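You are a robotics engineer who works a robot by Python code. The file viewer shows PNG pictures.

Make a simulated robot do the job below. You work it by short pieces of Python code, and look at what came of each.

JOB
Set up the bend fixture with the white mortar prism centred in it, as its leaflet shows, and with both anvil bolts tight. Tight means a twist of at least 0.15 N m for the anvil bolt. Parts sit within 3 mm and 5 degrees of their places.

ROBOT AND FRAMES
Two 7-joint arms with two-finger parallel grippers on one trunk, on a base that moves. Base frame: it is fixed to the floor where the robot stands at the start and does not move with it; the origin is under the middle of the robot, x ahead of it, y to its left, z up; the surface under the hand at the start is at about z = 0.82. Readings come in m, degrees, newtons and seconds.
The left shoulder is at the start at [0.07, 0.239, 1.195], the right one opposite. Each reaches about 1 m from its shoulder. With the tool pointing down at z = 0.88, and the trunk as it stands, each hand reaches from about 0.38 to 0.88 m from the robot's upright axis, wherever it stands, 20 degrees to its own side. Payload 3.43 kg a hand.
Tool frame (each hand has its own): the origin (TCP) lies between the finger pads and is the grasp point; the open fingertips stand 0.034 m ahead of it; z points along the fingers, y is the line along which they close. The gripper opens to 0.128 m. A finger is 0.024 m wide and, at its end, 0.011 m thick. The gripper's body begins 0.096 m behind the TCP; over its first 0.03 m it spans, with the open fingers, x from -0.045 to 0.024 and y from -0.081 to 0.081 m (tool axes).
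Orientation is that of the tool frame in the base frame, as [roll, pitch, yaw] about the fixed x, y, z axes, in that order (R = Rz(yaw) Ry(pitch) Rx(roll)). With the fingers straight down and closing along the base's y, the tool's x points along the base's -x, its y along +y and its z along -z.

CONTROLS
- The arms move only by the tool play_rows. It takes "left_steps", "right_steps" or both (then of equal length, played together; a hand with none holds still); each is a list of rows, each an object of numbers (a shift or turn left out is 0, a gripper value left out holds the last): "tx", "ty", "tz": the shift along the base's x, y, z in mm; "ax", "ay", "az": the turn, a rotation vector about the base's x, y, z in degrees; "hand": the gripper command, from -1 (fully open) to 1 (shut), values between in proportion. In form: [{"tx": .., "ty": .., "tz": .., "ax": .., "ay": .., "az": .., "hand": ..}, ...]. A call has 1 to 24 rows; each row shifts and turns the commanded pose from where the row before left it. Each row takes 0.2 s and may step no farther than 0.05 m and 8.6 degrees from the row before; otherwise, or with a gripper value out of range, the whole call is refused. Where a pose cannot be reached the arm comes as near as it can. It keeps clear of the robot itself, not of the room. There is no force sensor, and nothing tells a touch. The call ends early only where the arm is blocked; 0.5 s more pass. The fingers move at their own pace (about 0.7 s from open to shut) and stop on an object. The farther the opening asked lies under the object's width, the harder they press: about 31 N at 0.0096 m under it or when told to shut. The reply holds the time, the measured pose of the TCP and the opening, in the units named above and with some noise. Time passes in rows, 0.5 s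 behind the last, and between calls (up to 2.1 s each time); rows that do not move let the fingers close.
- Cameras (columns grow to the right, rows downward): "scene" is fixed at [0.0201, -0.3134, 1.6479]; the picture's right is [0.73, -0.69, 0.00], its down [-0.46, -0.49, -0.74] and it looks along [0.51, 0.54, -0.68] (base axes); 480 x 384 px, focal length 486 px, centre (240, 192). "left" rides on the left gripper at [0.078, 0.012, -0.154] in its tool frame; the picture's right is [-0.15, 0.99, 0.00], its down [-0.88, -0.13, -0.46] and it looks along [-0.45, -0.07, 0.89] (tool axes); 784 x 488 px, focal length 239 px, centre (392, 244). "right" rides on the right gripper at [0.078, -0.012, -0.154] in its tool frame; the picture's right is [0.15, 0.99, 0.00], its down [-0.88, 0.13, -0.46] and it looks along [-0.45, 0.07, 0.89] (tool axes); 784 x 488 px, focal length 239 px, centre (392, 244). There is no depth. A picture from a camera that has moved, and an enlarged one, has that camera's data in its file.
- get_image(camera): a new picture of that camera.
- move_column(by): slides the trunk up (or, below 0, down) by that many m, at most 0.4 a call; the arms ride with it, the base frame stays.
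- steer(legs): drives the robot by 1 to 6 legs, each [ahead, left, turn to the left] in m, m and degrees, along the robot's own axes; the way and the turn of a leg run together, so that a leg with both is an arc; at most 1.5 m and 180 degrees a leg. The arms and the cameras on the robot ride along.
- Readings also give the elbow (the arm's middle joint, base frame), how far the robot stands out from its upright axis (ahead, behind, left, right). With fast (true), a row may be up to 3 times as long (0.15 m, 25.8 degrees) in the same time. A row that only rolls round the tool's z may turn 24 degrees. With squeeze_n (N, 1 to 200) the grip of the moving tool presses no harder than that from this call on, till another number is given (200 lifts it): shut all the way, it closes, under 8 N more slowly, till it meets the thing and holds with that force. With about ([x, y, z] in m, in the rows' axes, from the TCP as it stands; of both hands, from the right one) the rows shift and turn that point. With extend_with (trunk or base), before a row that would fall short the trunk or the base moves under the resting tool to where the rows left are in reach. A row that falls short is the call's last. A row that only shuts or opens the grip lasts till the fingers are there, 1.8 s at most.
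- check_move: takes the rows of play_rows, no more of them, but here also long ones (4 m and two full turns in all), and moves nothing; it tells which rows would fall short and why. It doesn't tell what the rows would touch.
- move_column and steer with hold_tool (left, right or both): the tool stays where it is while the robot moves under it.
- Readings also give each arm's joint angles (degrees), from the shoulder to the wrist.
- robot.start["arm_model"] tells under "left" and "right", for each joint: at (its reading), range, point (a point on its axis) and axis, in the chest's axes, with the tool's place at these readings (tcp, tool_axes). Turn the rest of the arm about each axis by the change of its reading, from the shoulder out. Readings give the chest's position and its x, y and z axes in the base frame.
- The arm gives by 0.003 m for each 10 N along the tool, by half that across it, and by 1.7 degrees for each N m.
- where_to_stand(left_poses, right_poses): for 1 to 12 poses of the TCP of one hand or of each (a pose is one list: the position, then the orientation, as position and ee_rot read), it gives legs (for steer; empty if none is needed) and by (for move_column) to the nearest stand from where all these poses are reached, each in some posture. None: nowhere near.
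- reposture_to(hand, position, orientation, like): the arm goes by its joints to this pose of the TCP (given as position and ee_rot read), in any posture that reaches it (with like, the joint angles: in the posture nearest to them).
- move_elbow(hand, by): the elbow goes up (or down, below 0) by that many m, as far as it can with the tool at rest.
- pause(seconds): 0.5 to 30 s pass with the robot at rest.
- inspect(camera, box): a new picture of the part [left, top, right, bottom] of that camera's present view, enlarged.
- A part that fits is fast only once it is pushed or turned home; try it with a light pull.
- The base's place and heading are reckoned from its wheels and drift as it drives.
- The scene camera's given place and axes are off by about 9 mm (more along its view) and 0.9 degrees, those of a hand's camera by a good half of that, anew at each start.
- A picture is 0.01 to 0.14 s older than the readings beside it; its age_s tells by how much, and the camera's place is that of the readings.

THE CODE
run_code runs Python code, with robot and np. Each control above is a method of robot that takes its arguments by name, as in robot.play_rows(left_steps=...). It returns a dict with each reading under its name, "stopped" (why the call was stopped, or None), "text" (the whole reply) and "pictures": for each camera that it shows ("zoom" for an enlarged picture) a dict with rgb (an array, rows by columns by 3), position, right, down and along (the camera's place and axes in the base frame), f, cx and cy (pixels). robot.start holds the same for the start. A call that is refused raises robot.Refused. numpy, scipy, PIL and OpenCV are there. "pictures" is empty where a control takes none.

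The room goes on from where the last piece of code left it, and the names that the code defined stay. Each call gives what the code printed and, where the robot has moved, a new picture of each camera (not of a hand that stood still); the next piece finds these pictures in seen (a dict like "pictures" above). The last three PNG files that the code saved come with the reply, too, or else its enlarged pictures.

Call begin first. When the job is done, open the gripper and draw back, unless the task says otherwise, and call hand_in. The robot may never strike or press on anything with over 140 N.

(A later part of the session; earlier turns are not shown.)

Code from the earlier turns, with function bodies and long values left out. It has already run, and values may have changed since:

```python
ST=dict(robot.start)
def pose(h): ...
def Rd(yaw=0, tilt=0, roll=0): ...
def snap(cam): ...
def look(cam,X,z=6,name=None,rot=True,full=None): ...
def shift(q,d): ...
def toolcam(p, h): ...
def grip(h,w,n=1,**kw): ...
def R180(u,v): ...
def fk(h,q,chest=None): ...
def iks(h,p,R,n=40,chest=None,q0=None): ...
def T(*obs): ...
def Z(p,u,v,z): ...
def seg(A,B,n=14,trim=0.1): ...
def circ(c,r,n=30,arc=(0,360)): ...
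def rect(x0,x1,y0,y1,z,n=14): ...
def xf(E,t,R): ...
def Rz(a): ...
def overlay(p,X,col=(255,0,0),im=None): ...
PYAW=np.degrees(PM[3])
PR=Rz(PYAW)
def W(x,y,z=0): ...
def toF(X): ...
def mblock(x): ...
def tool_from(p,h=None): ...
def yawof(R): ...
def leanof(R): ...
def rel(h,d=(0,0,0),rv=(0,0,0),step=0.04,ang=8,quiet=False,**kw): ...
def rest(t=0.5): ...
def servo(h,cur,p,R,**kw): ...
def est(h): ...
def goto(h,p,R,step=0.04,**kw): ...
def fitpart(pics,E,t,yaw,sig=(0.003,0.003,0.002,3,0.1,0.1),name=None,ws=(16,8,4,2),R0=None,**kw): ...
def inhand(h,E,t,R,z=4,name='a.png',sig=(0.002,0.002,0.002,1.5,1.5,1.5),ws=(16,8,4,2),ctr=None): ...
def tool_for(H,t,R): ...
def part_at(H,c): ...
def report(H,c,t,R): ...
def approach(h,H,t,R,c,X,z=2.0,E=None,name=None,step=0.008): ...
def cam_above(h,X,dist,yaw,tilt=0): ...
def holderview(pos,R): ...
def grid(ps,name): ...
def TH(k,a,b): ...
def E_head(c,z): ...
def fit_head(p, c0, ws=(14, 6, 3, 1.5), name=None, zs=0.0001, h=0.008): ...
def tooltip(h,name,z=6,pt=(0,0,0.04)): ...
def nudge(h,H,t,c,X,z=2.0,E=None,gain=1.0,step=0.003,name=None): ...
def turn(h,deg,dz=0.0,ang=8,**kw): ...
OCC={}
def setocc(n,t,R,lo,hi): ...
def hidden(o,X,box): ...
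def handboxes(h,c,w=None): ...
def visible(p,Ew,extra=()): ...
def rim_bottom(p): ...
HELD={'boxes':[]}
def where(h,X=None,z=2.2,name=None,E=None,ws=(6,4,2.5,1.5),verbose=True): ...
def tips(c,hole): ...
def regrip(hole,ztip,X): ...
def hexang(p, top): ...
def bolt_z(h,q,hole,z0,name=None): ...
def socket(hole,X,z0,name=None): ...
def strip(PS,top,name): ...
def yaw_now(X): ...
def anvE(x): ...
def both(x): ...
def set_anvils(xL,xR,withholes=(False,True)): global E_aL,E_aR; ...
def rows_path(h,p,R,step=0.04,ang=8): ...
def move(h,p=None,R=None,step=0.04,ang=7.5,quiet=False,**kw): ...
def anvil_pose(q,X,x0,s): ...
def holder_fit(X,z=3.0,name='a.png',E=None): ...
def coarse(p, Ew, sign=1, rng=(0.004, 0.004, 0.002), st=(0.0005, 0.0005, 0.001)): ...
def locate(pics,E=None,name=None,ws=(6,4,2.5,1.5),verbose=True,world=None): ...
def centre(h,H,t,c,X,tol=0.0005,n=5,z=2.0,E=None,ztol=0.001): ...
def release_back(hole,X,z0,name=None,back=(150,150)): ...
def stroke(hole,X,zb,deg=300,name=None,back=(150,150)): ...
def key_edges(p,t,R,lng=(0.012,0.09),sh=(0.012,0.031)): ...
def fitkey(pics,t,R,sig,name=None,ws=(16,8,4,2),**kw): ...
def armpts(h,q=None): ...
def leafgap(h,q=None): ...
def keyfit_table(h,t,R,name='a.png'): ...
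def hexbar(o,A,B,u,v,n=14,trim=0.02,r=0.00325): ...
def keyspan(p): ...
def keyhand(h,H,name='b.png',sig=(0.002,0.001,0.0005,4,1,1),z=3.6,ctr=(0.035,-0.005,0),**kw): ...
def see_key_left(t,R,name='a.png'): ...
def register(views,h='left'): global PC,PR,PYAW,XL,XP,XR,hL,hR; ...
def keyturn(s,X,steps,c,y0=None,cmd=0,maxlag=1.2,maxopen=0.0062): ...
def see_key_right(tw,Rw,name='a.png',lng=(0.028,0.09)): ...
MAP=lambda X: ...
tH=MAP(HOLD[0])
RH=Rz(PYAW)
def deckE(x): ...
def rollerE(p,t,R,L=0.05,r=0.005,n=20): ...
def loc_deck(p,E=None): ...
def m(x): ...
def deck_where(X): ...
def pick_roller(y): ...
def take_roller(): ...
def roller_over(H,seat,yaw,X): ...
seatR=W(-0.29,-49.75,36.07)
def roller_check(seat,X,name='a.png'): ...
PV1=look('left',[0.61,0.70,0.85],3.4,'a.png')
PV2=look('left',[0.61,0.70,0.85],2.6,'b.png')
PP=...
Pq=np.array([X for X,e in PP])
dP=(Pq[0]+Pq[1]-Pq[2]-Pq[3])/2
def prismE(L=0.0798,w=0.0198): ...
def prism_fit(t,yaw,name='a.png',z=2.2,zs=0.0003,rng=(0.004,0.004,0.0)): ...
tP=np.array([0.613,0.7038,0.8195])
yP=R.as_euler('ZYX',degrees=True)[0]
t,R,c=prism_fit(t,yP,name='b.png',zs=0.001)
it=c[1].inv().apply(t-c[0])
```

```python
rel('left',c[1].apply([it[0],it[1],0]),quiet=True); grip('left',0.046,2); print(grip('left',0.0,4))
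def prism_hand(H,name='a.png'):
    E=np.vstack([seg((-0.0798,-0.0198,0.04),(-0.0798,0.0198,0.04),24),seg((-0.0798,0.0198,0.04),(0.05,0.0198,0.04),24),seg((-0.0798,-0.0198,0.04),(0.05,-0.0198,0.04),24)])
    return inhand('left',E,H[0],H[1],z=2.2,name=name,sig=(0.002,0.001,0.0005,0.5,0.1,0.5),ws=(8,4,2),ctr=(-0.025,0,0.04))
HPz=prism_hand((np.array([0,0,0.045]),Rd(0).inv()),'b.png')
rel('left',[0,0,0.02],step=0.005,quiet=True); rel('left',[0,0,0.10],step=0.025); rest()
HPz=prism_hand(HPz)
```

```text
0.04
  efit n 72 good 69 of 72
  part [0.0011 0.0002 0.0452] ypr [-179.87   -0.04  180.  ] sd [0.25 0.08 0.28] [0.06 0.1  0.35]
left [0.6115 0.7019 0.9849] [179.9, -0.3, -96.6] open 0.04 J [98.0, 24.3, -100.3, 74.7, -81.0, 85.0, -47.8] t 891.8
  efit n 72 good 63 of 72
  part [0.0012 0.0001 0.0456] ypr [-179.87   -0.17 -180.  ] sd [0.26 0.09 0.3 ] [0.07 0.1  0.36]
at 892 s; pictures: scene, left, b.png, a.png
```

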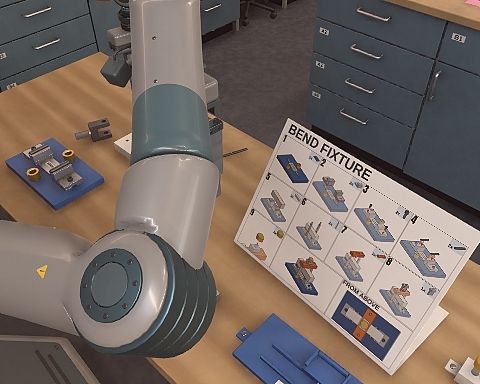

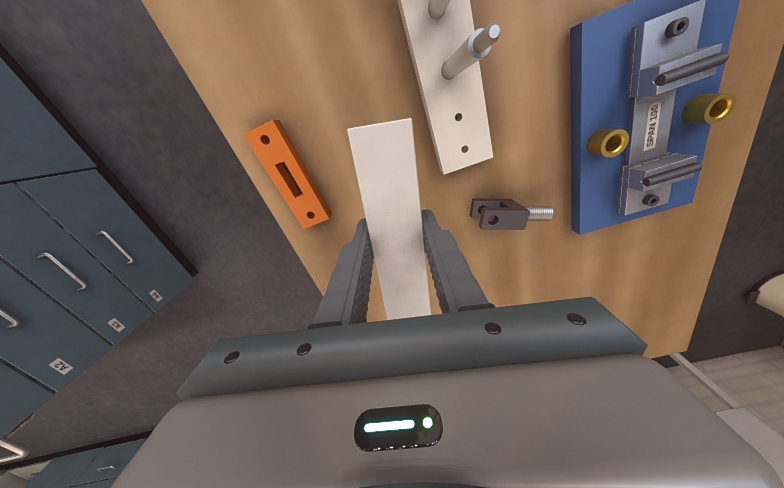

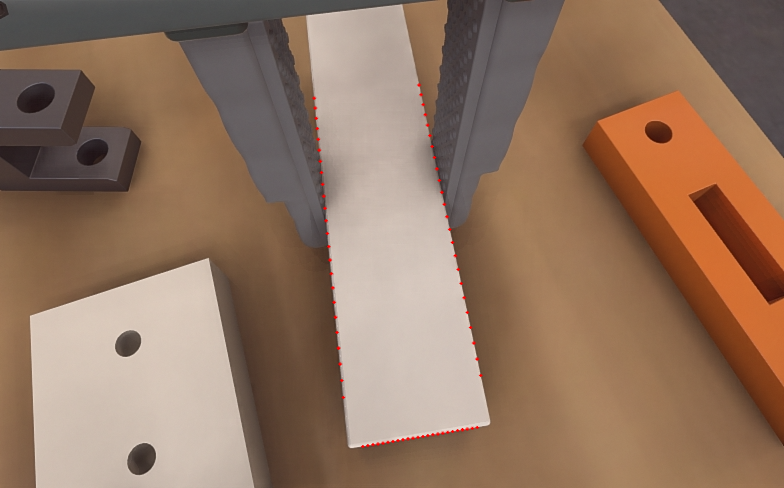

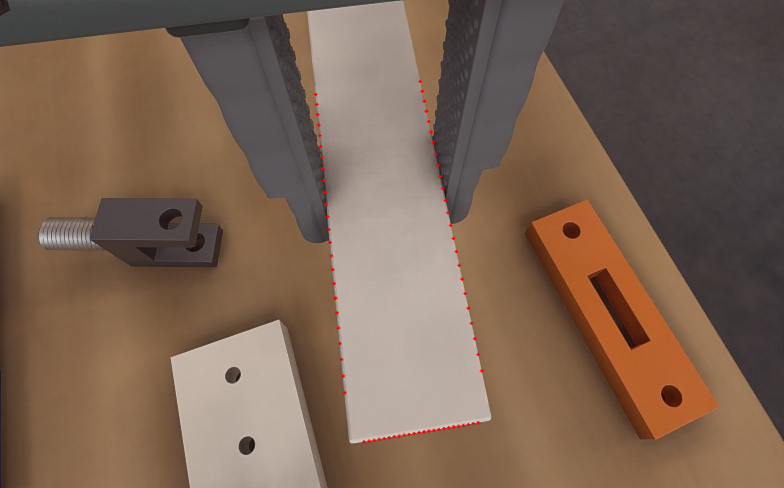

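```python
HELD['boxes']=[(HPz[0],HPz[1],(-0.081,-0.021,0),(0.081,0.021,0.041))]
seatP=W(0,0,41.07); RP=Rz(PYAW+90); XPz=W(0,-40,15)
move('left',[0.60,0.73,1.03],Rd(88),step=0.025,quiet=True)
tp,tR=tool_for(HPz,seatP+[0,0,0.10],RP); move('left',tp,tR,step=0.025,quiet=True)
tp,tR=tool_for(HPz,seatP+[0,0,0.015],RP); move('left',tp,tR,step=0.015); rest()
HPz=prism_hand(HPz,'b.png')
c,q=where('left',XPz,z=1.9,name='a.png'); report(HPz,c,seatP,RP)
c,q=approach('left',HPz,seatP+[0,0,0.005],RP,c,XPz,z=1.9); report(HPz,c,seatP,RP)
c=centre('left',HPz,seatP+[0,0,0.0025],c,XPz,tol=0.0005,z=1.9); report(HPz,c,seatP,RP)
```

```text
left [0.3175 0.7042 0.9392] [-179.8, 0.3, -85.8] open 0.04 J [99.8, 39.2, -105.5, 135.5, -91.6, 78.5, 9.3] t 899.1
  efit n 72 good 64 of 72
  part [0.0013 0.0001 0.0456] ypr [-179.84   -0.36 -180.  ] sd [0.27 0.08 0.3 ] [0.07 0.1  0.37]
  efit n 160 good 156 of 160
  cam shift [-1.59  0.35  0.47] [0.03 0.   0.04] sd [0.26 0.27 0.14]
  off (fixture mm) [ 0.93 -0.32 14.24] rot [ 0.05 -0.17 -0.13]
  efit n 149 good 146 of 151
  cam shift [-0.37 -1.59 -0.32] [-0.01 -0.   -0.06] sd [0.27 0.26 0.14]
  asked [-0.8   0.36 -9.25] got [-1.23 -0.24 -9.98]
  off (fixture mm) [-0.65 -0.79  4.27] rot [-0.24  0.29  0.43]
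  now [-0.46  0.07  0.26]
  off (fixture mm) [-0.46  0.07  2.76] rot [-0.22  0.28  0.43]
at 902 s; pictures: scene, left, b.png, a.png
```

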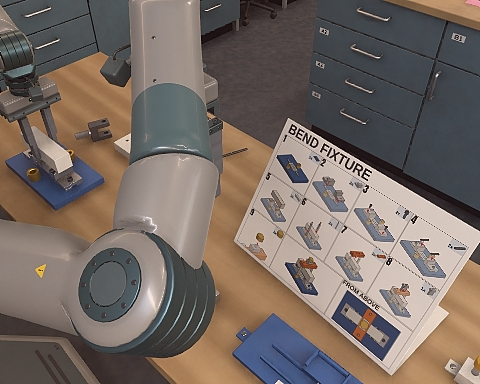

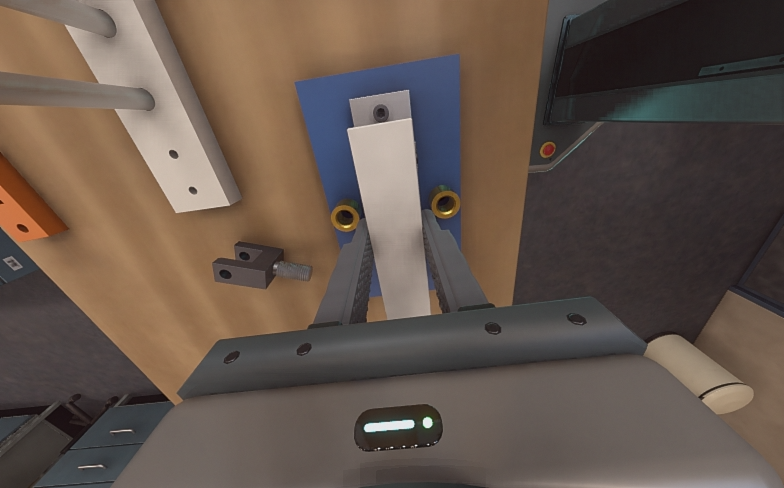

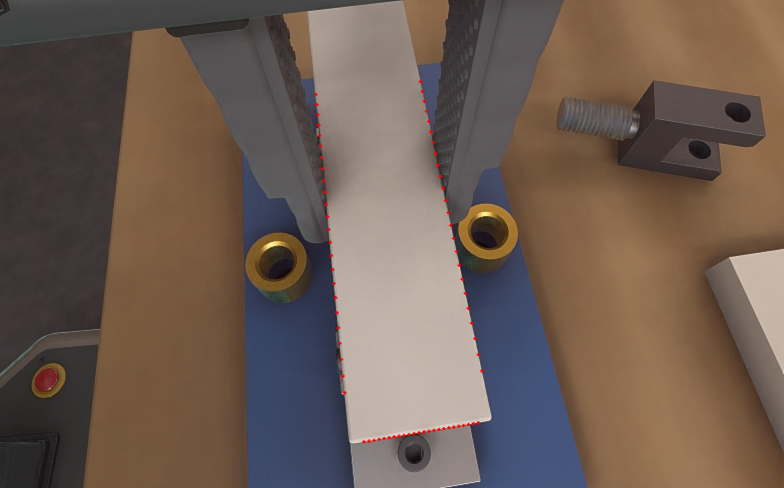

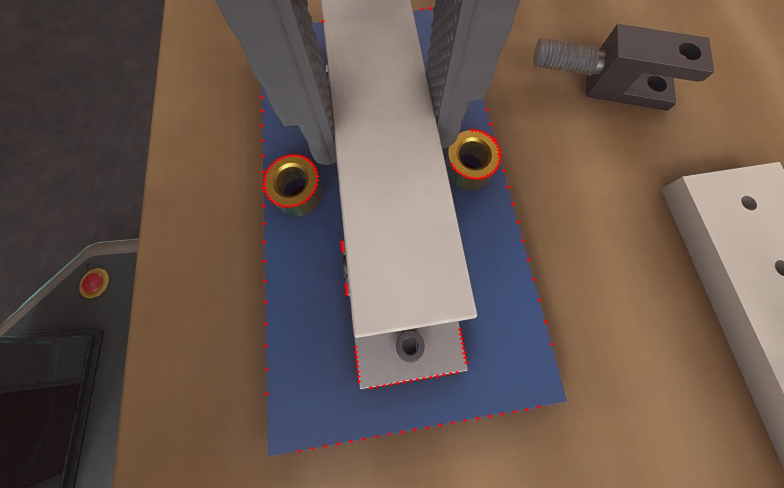

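```python
rel('left',PR.apply([0.0003,0,-0.0018]),[0,0,-0.35],quiet=True); rest(); c,q=where('left',XPz,z=1.9,verbose=False); report(HPz,c,seatP,RP)
for k in range(4):
    d=part_at(HPz,c)[0]-seatP; z0=d[2]
    rel('left',[-d[0]*0.5*(z0>0.0004),-d[1]*0.5*(z0>0.0004),-0.0013],quiet=True); rest(); c,q=where('left',XPz,z=1.9,verbose=False); report(HPz,c,seatP,RP)
    if z0-(part_at(HPz,c)[0]-seatP)[2]<0.0003 and z0<0.001: break
HPz2=prism_hand(HPz,'b.png'); report(HPz2,c,seatP,RP)
```

```text
off (fixture mm) [0.31 0.16 1.08] rot [-0.09  0.37 -0.1 ]
  off (fixture mm) [ 0.04 -0.45 -0.03] rot [-0.36  0.24 -0.09]
  off (fixture mm) [ 0.2  -0.55 -0.17] rot [-0.5   0.3  -0.14]
  efit n 72 good 68 of 72
  part [0.0014 0.0001 0.0455] ypr [-179.84   -0.47 -180.  ] sd [0.26 0.08 0.29] [0.07 0.1  0.36]
  off (fixture mm) [ 0.18 -0.6  -0.08] rot [-0.61  0.3  -0.14]
at 905 s; pictures: scene, left, b.png
```

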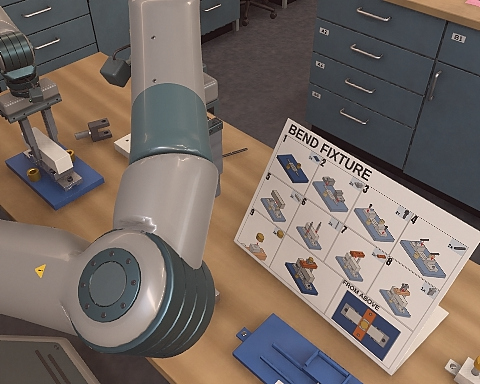

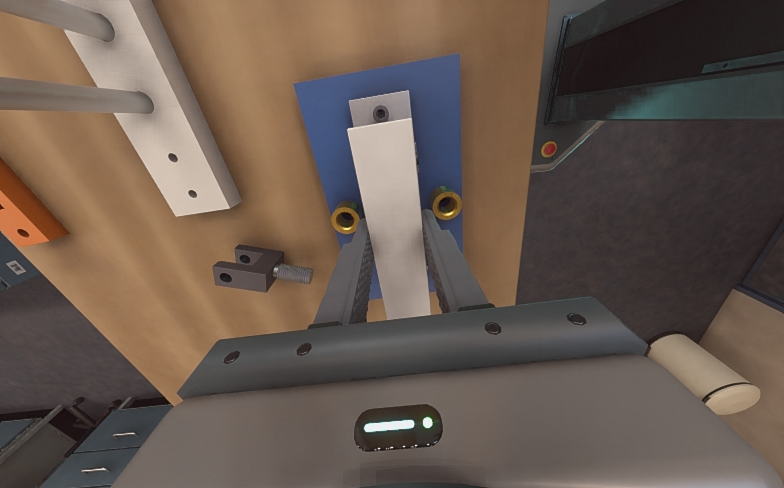

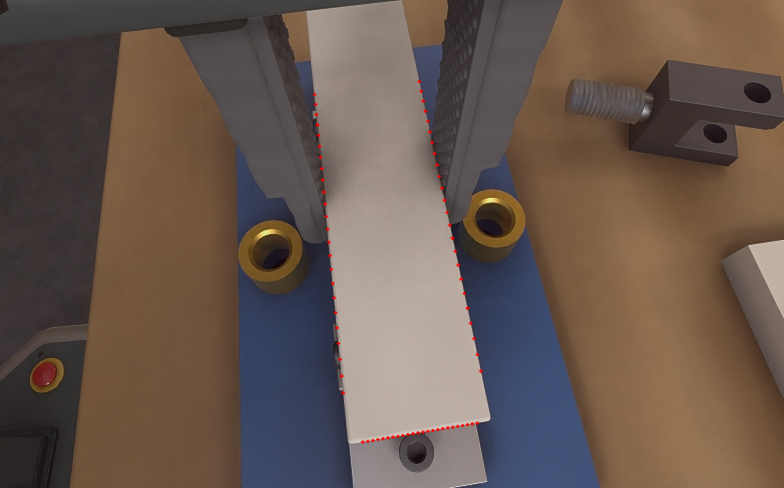

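```python
grip('left',0.045,2); grip('left',0.060,2); HELD['boxes']=[]
rel('left',[0,0,0.06],step=0.015,quiet=True); grip('left',0.128)
setocc('prism',seatP,RP,(-0.0795,-0.0195,0),(0.0795,0.0195,0.0393))
def prism_check(name='a.png'):
    c,q=where('left',W(0,0,45),z=2.0)
    El=xf(visible(q,xf(prismE(),seatP,RP))-np.r_[seatP,0,0,0],0,RP.inv())
    t,R=fitpart([q],El,seatP,PYAW+90,sig=(0.002,0.002,0.0005,1,0.05,0.05),name=name,ws=(6,4,2)); print('  prism at',toF(t),'turned',R.as_euler('ZYX',degrees=True)[0]-PYAW-90); return t,R
move('left',W(75,0,0)+[0,0,0.19],Rd(PYAW),quiet=True); rest(); t,R=prism_check()
```

```text
efit n 234 good 234 of 234
  cam shift [-0.08 -0.39 -0.64] [-0.03 -0.03 -0.05] sd [0.33 0.33 0.16]
  efit n 96 good 93 of 96
  part [0.3173 0.7041 0.8817] ypr [94.22  0.    0.  ] sd [0.06 0.06 0.16] [0.08 0.05 0.05]
  prism at [ 0.3836  0.4296 42.4734] turned -0.07836633147780958
at 912 s; pictures: scene, left, a.png
```

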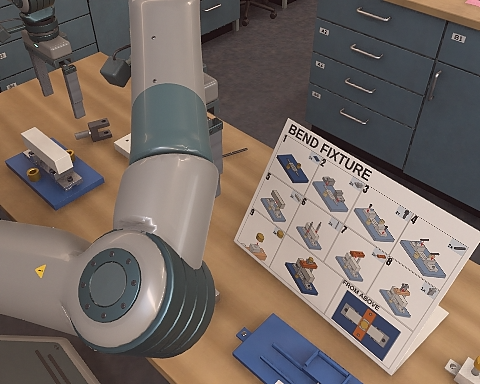

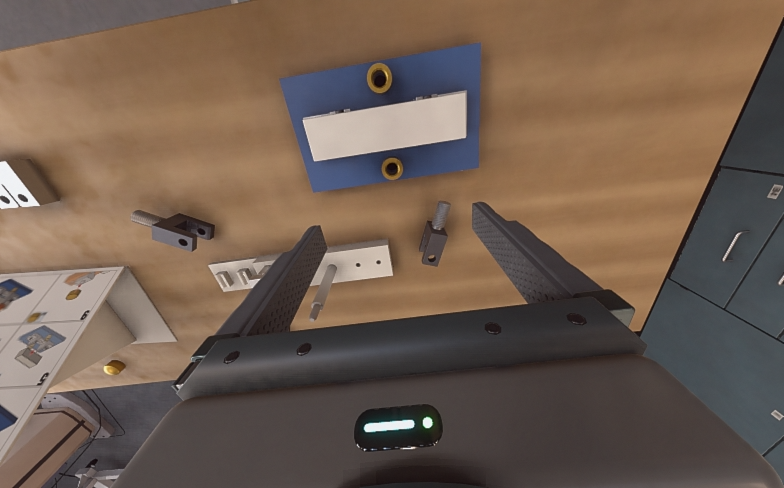

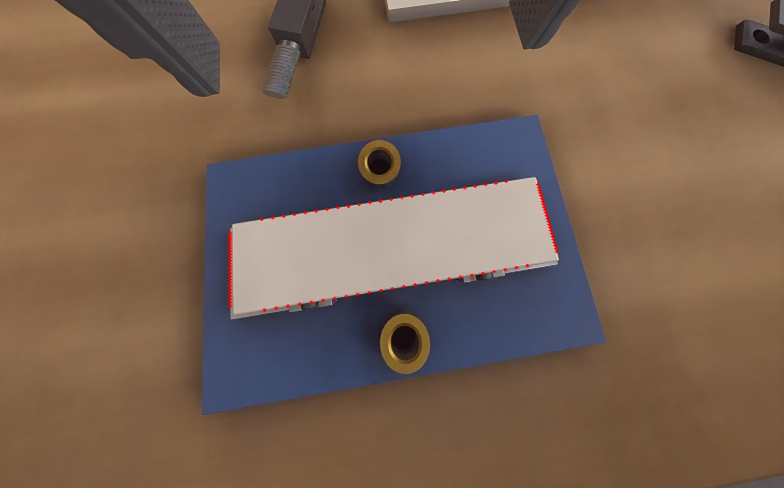

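```python
seatPm=W(0.3,0.4,41.07); setocc('prism',seatPm,RP,(-0.0795,-0.0195,0),(0.0795,0.0195,0.0393))
E_htop=np.vstack([seg((0.03,-0.2,0),(0.03,0.02,0),50),seg((-0.03,-0.2,0),(-0.03,0.02,0),50),seg((-0.03,-0.2,-0.024),(-0.03,0.02,-0.024),30),seg((-0.03,0.02,0),(0.03,0.02,0),20),circ((0,0,0),0.0044,20),circ((0,-0.035,0),0.0044,20),seg((-0.03,-0.21,0),(0.03,-0.21,0),14)])
def hold_where(X,z=2.2,name=None):
    f=snap('left'); p=look('left',X,z,full=f); x=locate([p],world=visible(p,xf(E_htop,tH,RH)),name=name); q=shift(p,x); return tool_from(q,'left'),q
def same(q,p): return dict(p,position=q['position'],right=q['right'],down=q['down'],along=q['along'])
p1=tH+RH.apply([0,-0.08,0]); p2=tH+RH.apply([0,-0.13,0])
rel('left',[0,0,0.03],quiet=True); move('left',p1+[0,0,0.19],Rd(PYAW),quiet=True); grip('left',0.034); goto('left',p1+[0,0,0.121+0.034+0.012],Rd(PYAW))
c,q=hold_where(p1+[0,0,0.0],name='a.png'); qa=same(q,look('left',p1+[0,0,0.06],4,'b.png'))
```

```text
left [0.5261 0.5932 1.0092] [179.7, 0.1, -176.0] open 0.0341 J [100.3, 18.9, -96.9, 89.5, -80.6, 86.6, -106.7] t 918.7
  efit n 193 good 159 of 204
  cam shift [ 0.25  0.11 -0.3 ] [ 0.01 -0.   -0.  ] sd [0.35 0.4  0.29]
at 919 s; pictures: scene, left, a.png, b.png
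```

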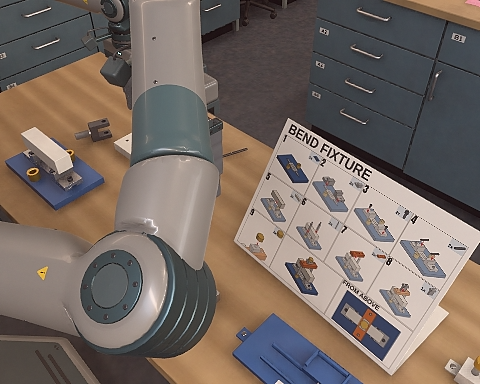

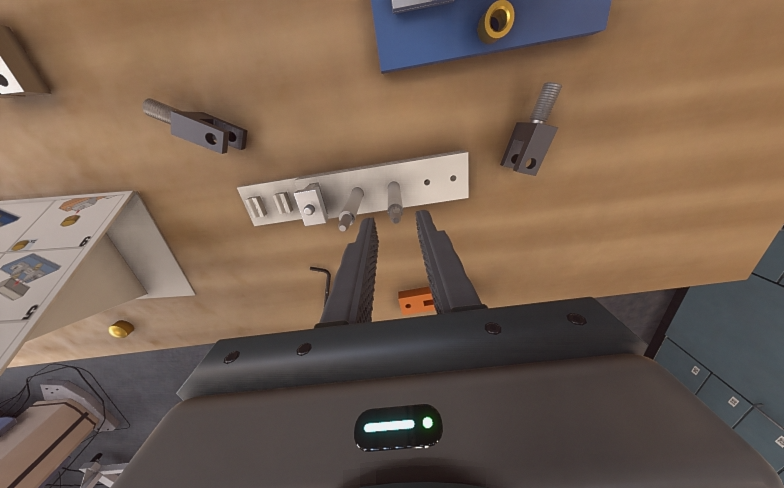

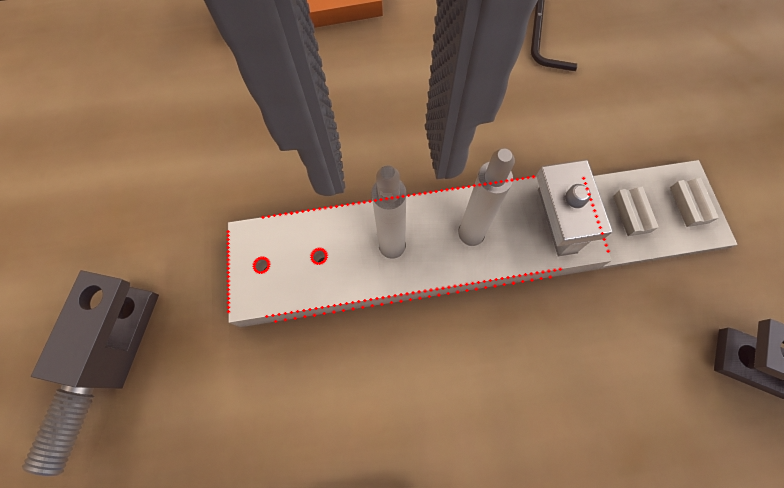

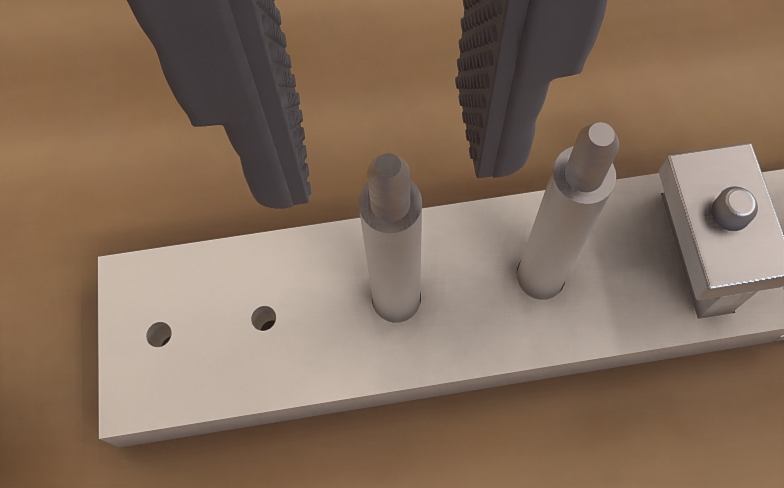

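```python
import inspect as _i
print(pose('left'))
print(tH, p1, p2)
print(OCC if len(str(OCC))<1500 else len(OCC), HELD)
```

```text
(array([0.5261, 0.5932, 1.0092]), Rotation.from_matrix(array([[-0.9976, -0.0698,  0.0014],
                            [-0.0698,  0.9975,  0.0053],
                            [-0.0017,  0.0052, -1.    ]])))
[0.5191 0.6734 0.8427] [0.5251 0.5937 0.8427] [0.5288 0.5438 0.8427]
{'ribL': (array([0.3105, 0.7891, 0.8392]), Rotation.from_matrix(array([[-0.0763, -0.9971,  0.    ],
                            [ 0.9971, -0.0763,  0.    ],
                            [ 0.    ,  0.    ,  1.    ]])), array([-0.0473, -0.0244,  0.    ]), array([-0.0247,  0.0244,  0.0333])), 'footL': (array([0.3105, 0.7891, 0.8392]), Rotation.from_matrix(array([[-0.0763, -0.9971,  0.    ],
                            [ 0.9971, -0.0763,  0.    ],
                            [ 0.    ,  0.    ,  1.    ]])), array([-0.0473, -0.0244,  0.    ]), array([0.0134, 0.0244, 0.0133])), 'ribR': (array([0.3231, 0.6181, 0.8392]), Rotation.from_matrix(array([[ 0.0757,  0.9971,  0.    ],
                            [-0.9971,  0.0757, -0.    ],
                            [-0.    ,  0.    ,  1.    ]])), array([-0.0473, -0.0244,  0.    ]), array([-0.0247,  0.0244,  0.0333])), 'footR': (array([0.3231, 0.6181, 0.8392]), Rotation.from_matrix(array([[ 0.0757,  0.9971,  0.    ],
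                            [-0.9971,  0.0757, -0.    ],
                            [-0.    ,  0.    ,  1.    ]])), array([-0.0473, -0.0244,  0.    ]), array([0.0134, 0.0244, 0.0133])), 'prism': (array([0.3173, 0.7041, 0.8803]), Rotation.from_matrix(array([[-0.0749, -0.9972,  0.    ],
                            [ 0.9972, -0.0749,  0.    ],
                            [ 0.    ,  0.    ,  1.    ]])), array([-0.0795, -0.0195,  0.    ]), array([0.0795, 0.0195, 0.0393]))} {'boxes': []}
at 919 s; pictures: none, as the robot has not moved
```

```python
c,q=hold_where(p1,name='a.png')
print(c[0], yawof(c[1]) if True else None)
pp=look('left',p1+[0,0,0.09],5,'b.png')
```

```text
  efit n 191 good 159 of 204
  cam shift [ 0.27  0.13 -0.34] [ 0.01 -0.   -0.  ] sd [0.36 0.4  0.3 ]
[0.5258 0.5932 1.0097] 4.16142456244985
at 919 s; pictures: a.png, b.png
```

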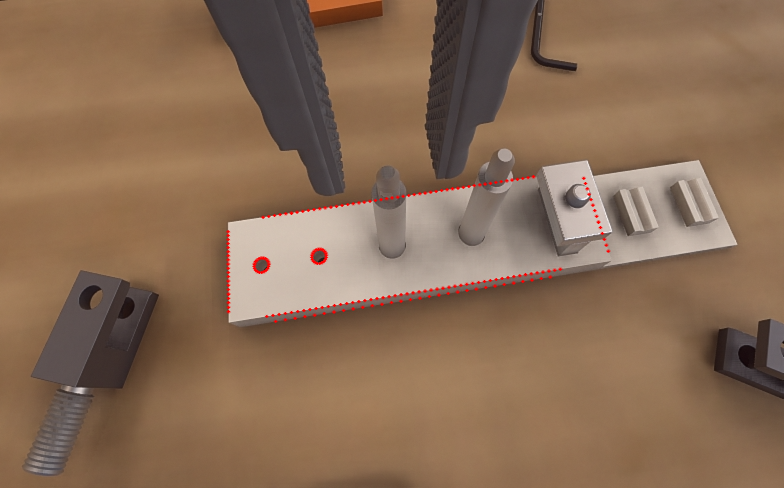

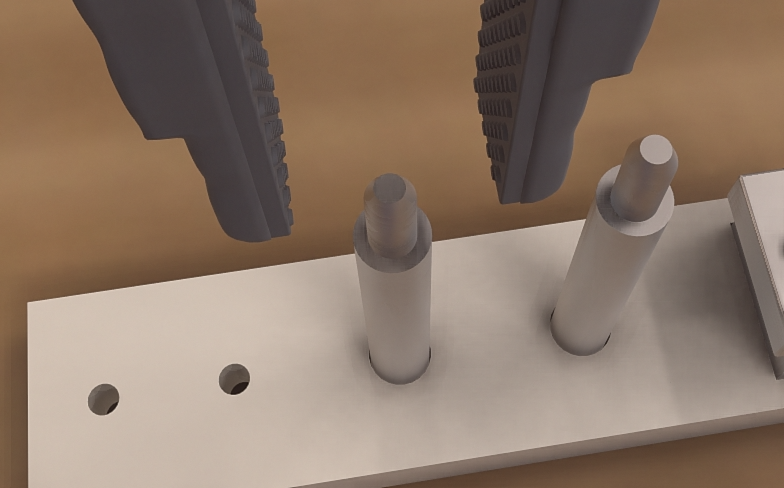

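```python
Rg=Rd(PYAW)
tgt=np.array([p1[0],p1[1],0.8427+0.094-0.035+0.034])
servo('left',c,tgt+[0,0,0.03],Rg,step=0.02); rest()
c,q=hold_where(p1); print((c[0]-tgt)*1000)
servo('left',c,tgt,Rg,step=0.01); rest()
c,q=hold_where(p1,name='a.png'); print((c[0]-tgt)*1000)
pp=look('left',p1+[0,0,0.06],4,'b.png')
```

```text
left [0.5261 0.5942 0.9654] [-179.9, 0.4, -175.9] open 0.0341 J [96.8, 19.2, -98.4, 90.5, -84.1, 83.4, -105.9] t 919.9
  efit n 175 good 149 of 190
  cam shift [-0.67 -0.5   0.41] [-0.02  0.02  0.06] sd [0.31 0.36 0.25]
[ 0.3125 -0.3756 29.868 ]
left [0.5255 0.5929 0.935 ] [-179.8, 0.3, -175.4] open 0.0341 J [94.4, 19.0, -99.5, 90.4, -86.3, 81.6, -105.1] t 921.4
  efit n 173 good 145 of 189
  cam shift [-1.78 -0.5   0.79] [-0.02  0.03  0.01] sd [0.27 0.33 0.2 ]
[-0.2737 -0.9281 -0.4334]
at 922 s; pictures: scene, left, a.png, b.png
```

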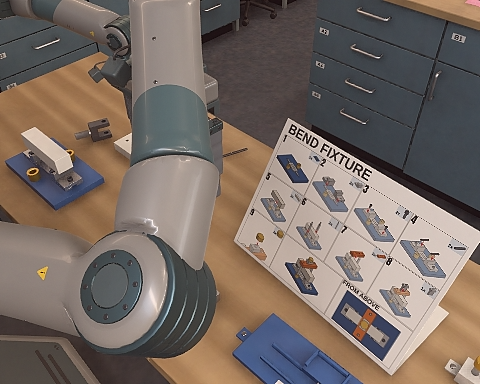

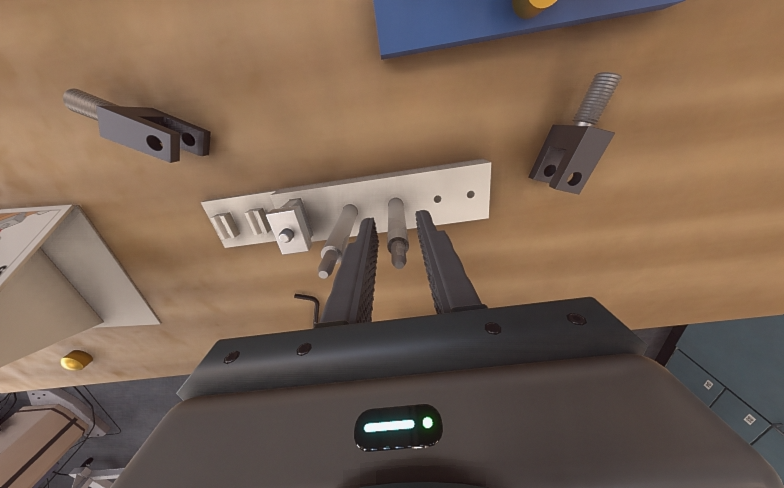

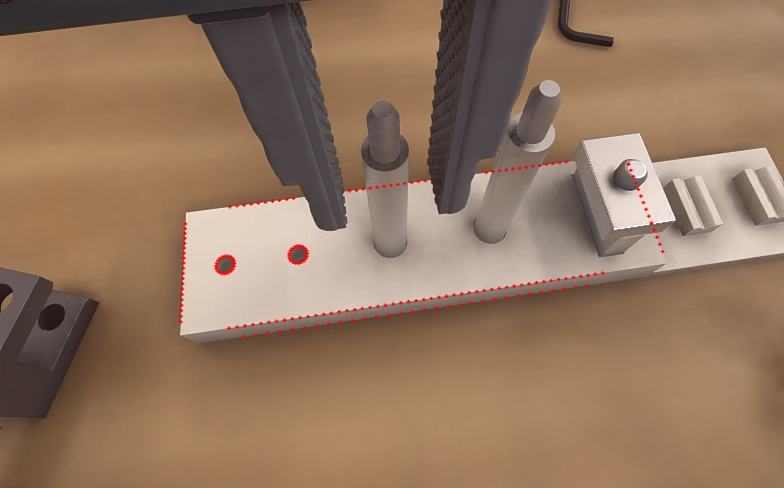

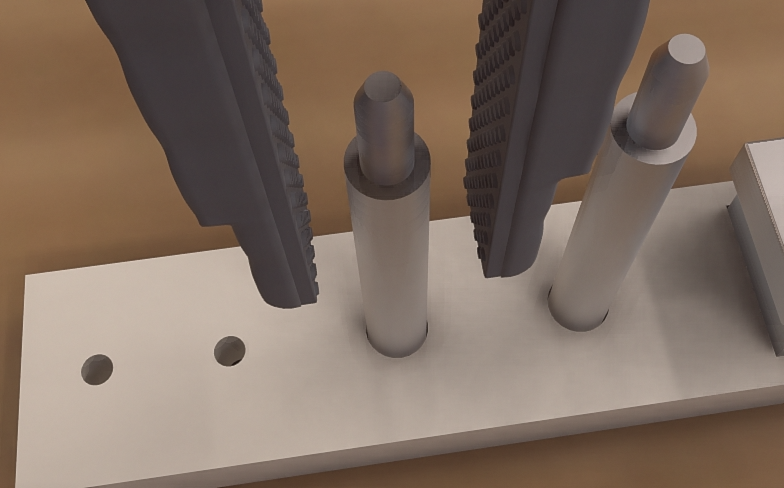

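```python
def cyl_sil(o,t,R,r,z0,z1,n=14):
    # silhouette lines of a cylinder (part frame), camera at o (same frame as t,R)
    ol=R.inv().apply(np.array(o)-t); d=np.hypot(*ol[:2]); a=np.arctan2(ol[1],ol[0]); b=np.arccos(r/d); E=[]
    for s in(1,-1):
        P=r*np.array([np.cos(a+s*b),np.sin(a+s*b),0]); E.append(seg(P+[0,0,z0],P+[0,0,z1],n,0.02))
    return np.vstack(E),np.degrees(a)
def post_model(o,t,R,zlo=-0.09):
    E1,a=cyl_sil(o,t,R,0.008,zlo,-0.002,30); E2,_=cyl_sil(o,t,R,0.005,0.012,0.022,6)
    return np.vstack([E1,E2,circ((0,0,0),0.008,30,(a-110,a+110)),circ((0,0,0.027),0.0034,16)])
t0=p1+[0,0,0.094]
f=snap('left'); pz=same(q,look('left',p1+[0,0,0.06],4,full=f)) if False else None
c,q=hold_where(p1); 
pz=same(q,look('left',p1+[0,0,0.06],4))
tp,Rp=fitpart([pz],post_model(pz['position'],t0,Rz(0)),t0,0,sig=(0.001,0.001,0.001,0.01,0.5,0.5),name='a.png',ws=(8,4,2))
print((tp-t0)*1000, 'tool->post',np.round(c[1].inv().apply(tp-c[0])*1000,2))
```

```text
efit n 174 good 146 of 189
  cam shift [-1.81 -0.51  0.89] [-0.02  0.03  0.01] sd [0.27 0.34 0.21]
  efit n 108 good 99 of 118
  part [0.5256 0.5933 0.9364] ypr [0.   0.44 0.14] sd [0.2  0.02 0.44] [0.01 0.03 0.23]
[ 0.5411 -0.3834 -0.3781] tool->post [-0.89  0.49 -1.  ]
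at 922 s; pictures: a.png
```

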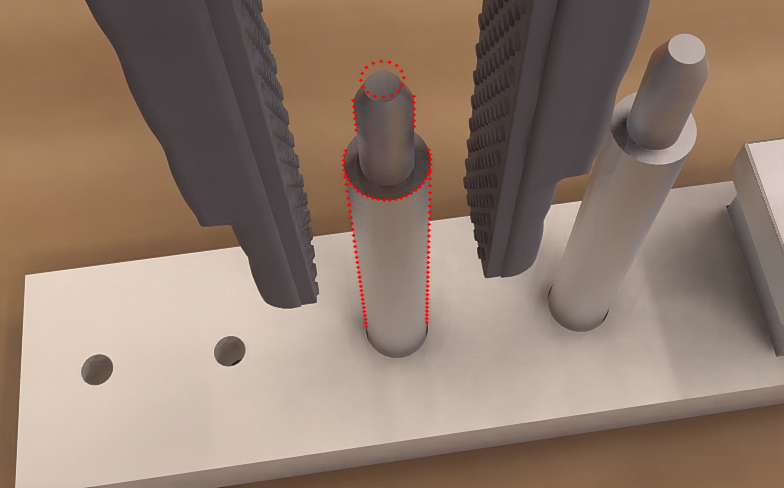

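```python
def post_model(o,t,R,zlo=-0.09,top=True):
    E1,a=cyl_sil(o,t,R,0.008,zlo,-0.002,30); E2,_=cyl_sil(o,t,R,0.005,0.012,0.020,6)
    return np.vstack([E1,E2,circ((0,0,0),0.008,30,(a-110,a+110))]+([circ((0,0,0.026),0.003,16)] if top else []))
d=tp-c[0]; d[2]=0
rel('left',d,quiet=True); rest()
c,q=hold_where(p1); print(np.round(c[1].inv().apply(tp-c[0])*1000,2))
print(grip('left',0.022,2)); print(grip('left',0.0,3,squeeze_n=10)); print(grip('left',0.0,2,squeeze_n=200))
c,q=hold_where(p1,name='a.png'); print(np.round(c[1].inv().apply(tp-c[0])*1000,2))
pp=look('left',p1+[0,0,0.06],4,'b.png')
```

```text
efit n 172 good 147 of 189
  cam shift [-1.79 -0.52  0.87] [-0.01  0.03  0.01] sd [0.27 0.34 0.21]
[-0.86  0.38 -1.02]
0.0224
0.0159
0.0153
  efit n 173 good 147 of 190
  cam shift [-0.68 -0.44 -0.47] [-0.01  0.02  0.02] sd [0.27 0.34 0.2 ]
[-0.68 -0.27 -0.74]
at 925 s; pictures: scene, left, a.png, b.png
```

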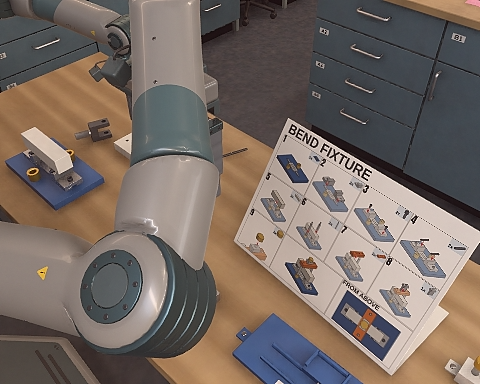

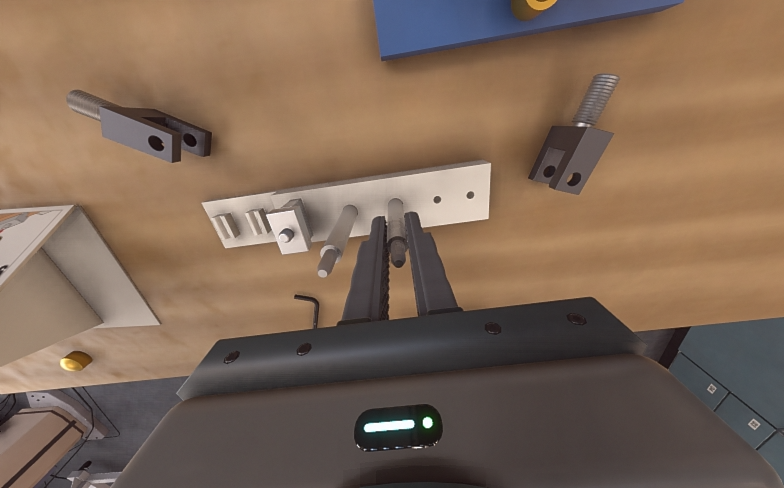

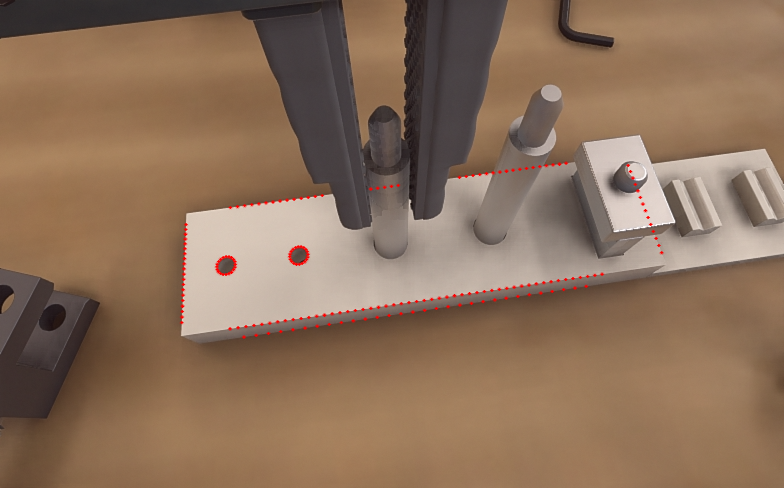

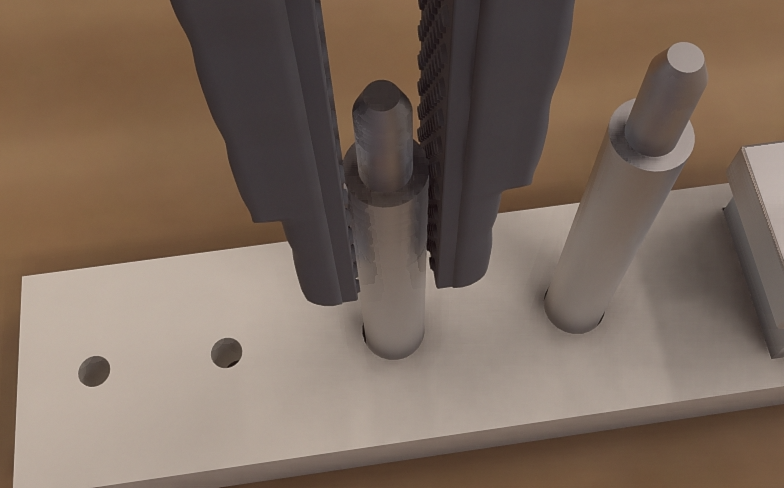

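```python
c_g=c
rel('left',[0,0,0.010],step=0.003); rest()
c,q=hold_where(p1); print((c[0]-c_g[0])*1000)
pp=look('left',p1+[0,0,0.03],6,'a.png')
rel('left',[0,0,0.010],step=0.003); rest()
c,q=hold_where(p1); print((c[0]-c_g[0])*1000)
pp=look('left',p1+[0,0,0.03],6,'b.png')
```

```text
left [0.5244 0.594  0.9458] [-179.7, -0.2, -175.5] open 0.0153 J [95.0, 19.3, -98.9, 90.4, -85.3, 82.4, -105.5] t 926.4
  efit n 175 good 144 of 190
  cam shift [-0.89  0.48  0.13] [-0.01  0.03  0.11] sd [0.29 0.35 0.22]
[-0.534   0.903   9.7159]
left [0.5252 0.5944 0.9563] [179.9, 0.1, -175.5] open 0.0153 J [95.9, 19.1, -98.5, 90.3, -84.7, 83.4, -105.4] t 928.3
  efit n 176 good 145 of 191
  cam shift [-1.48 -0.6   0.51] [-0.03  0.05  0.07] sd [0.3  0.36 0.24]
[-0.2748  0.4986 20.7136]
at 929 s; pictures: scene, left, a.png, b.png
```

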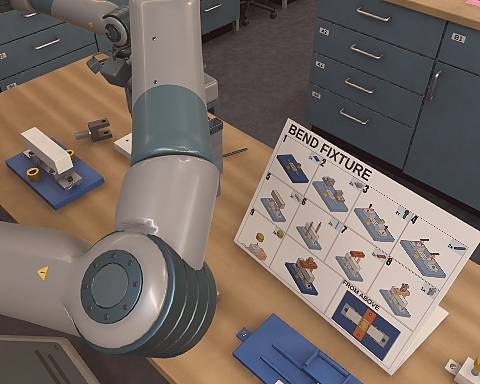

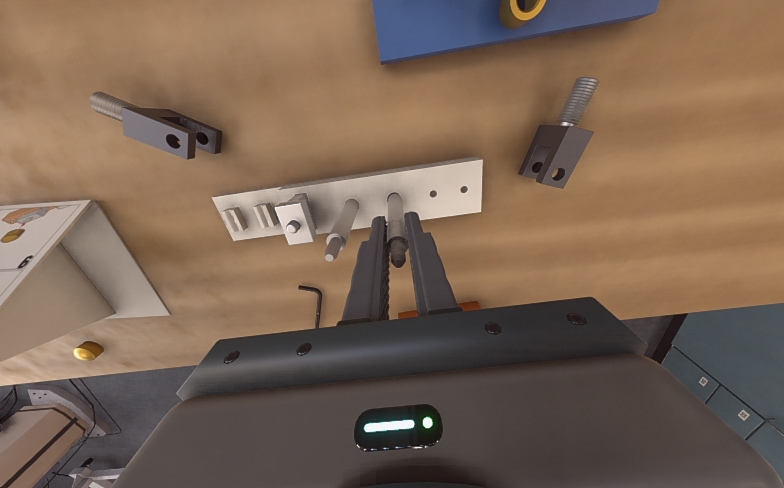

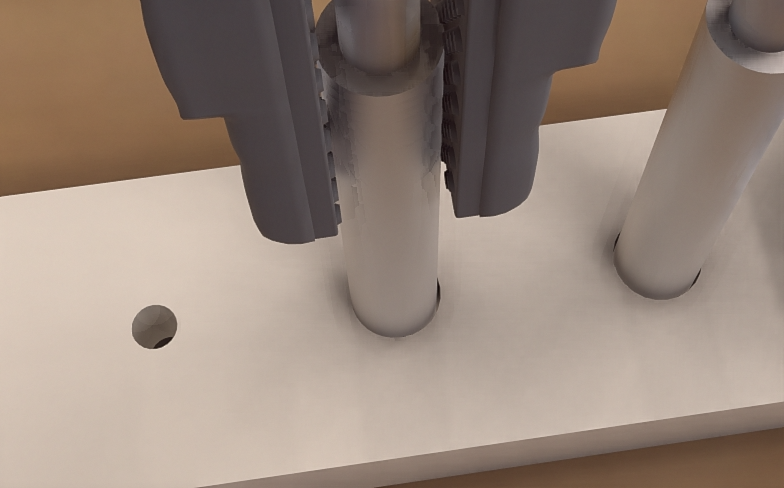

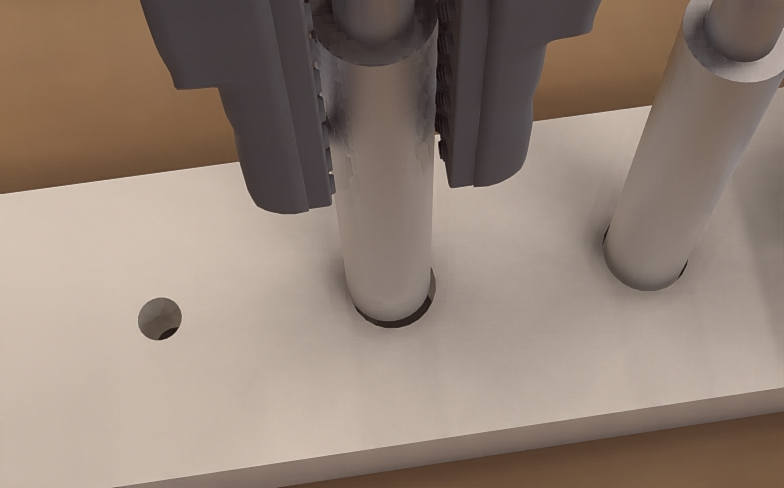

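```python
rel('left',[0,0,0.010],step=0.004,quiet=True); rel('left',[0,0,0.07],step=0.02); rest()
f=snap('left'); c=tool_from(f)
Hp0=(np.array([-0.0005,0,-0.0008]),Rd(0).inv())
p=look('left',c[0]+c[1].apply([0,0,0.05]),4.5,'b.png',full=f); qt=toolcam(p,'left')
Ep=post_model(qt['position'],Hp0[0],Hp0[1],zlo=-0.105)
Hp=fitpart([qt],Ep,Hp0[0],0,sig=(0.001,0.001,0.001,0.01,0.7,0.7),R0=Hp0[1],name='a.png',ws=(8,4,2))
pr=look('right',c[0]+[0,0,-0.05],6,'c.png')
```

```text
left [0.5251 0.5958 1.035 ] [179.9, 0.1, -175.5] open 0.0153 J [101.3, 19.3, -95.1, 89.7, -79.6, 88.7, -106.2] t 931.2
  efit n 114 good 79 of 118
  part [-0.0011  0.      0.0007] ypr [180.     1.16 179.79] sd [0.22 0.03 0.49] [0.01 0.04 0.22]
at 932 s; pictures: scene, left, b.png, a.png, c.png
```

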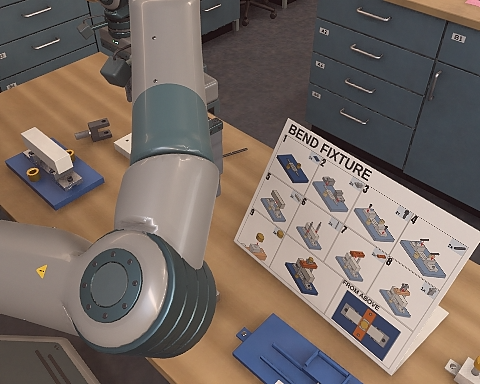

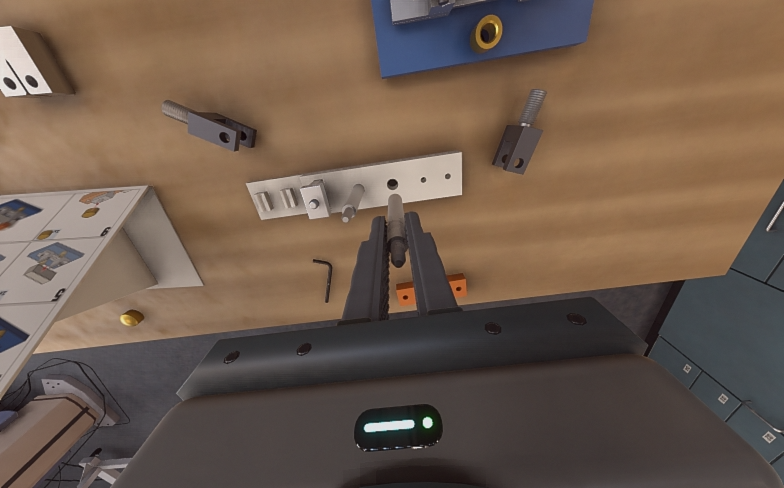

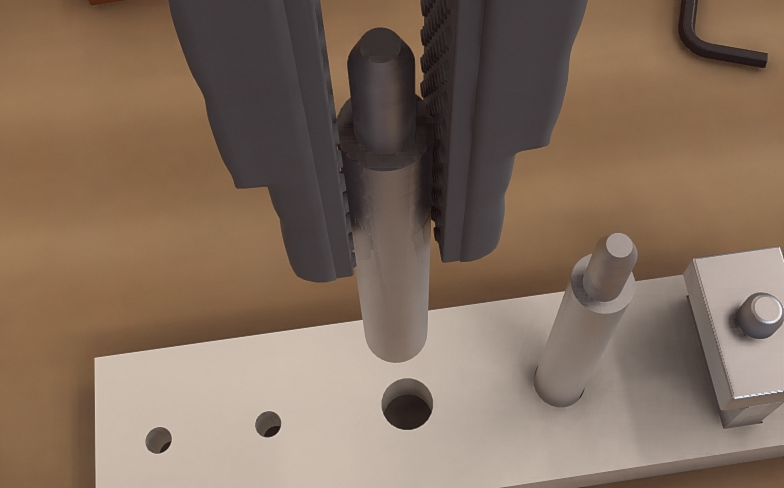

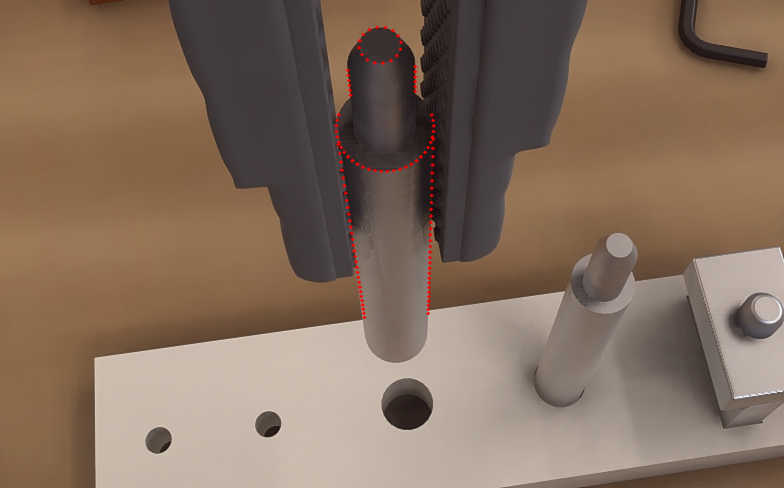

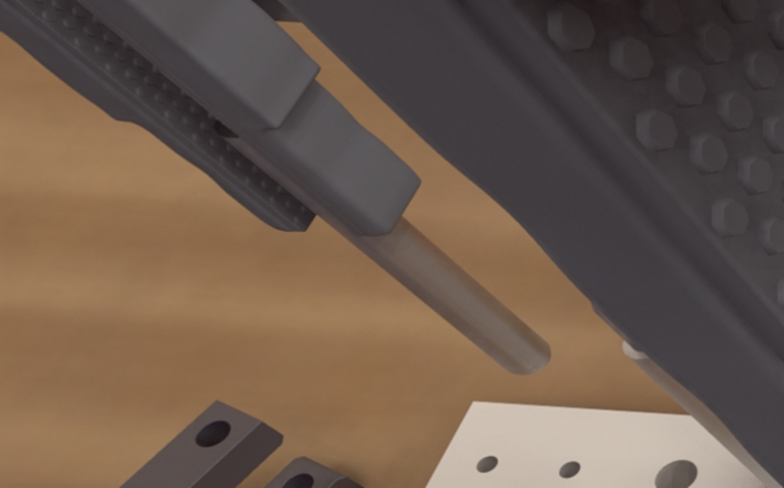

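```python
B1=W(50,0,22); B2=W(-50,0,22)
move('left',[0.525,0.596,1.08],Rd(PYAW),quiet=True)
move('left',[B1[0],B1[1],1.08],Rd(PYAW))
print(ST['right_elbow'] if 'right_elbow' in ST else [k for k in ST])
print(pose('right')[0])
move('right',[0.38,0.36,1.10],Rd(50,15))
move('right',[0.37,0.46,1.02],Rd(80,40)); rest()
print(ST['right_elbow'],ST['left_elbow'])
```

```text
left [0.3657 0.7072 1.0844] [-179.9, 0.1, -175.4] open 0.0153 J [109.7, 40.0, -92.0, 123.7, -71.9, 90.5, -92.4] t 934.3
[0.138, -0.0778, 1.2927]
[0.344  0.1508 1.2009]
right [0.3784 0.3621 1.1001] [-179.8, 15.1, -129.6] open 0.1281 J [105.4, 51.7, -83.7, 130.1, -78.8, 84.6, -149.7] t 936.7
>> ['right hand out of reach, approached as far as the arm can: row 6 (row 6: joint 7 at its end (1 is at the shoulder); short by 0.01 m and 5.0 degrees)']
right [0.3698 0.449  1.0266] [-179.4, 37.7, -103.5] open 0.1281 J [105.7, 52.8, -105.0, 135.1, -90.3, 44.3, -172.6] t 938.6
[0.2459, -0.0138, 1.2617] [0.2882, 1.037, 1.3081]
at 939 s; pictures: scene, right, left
```

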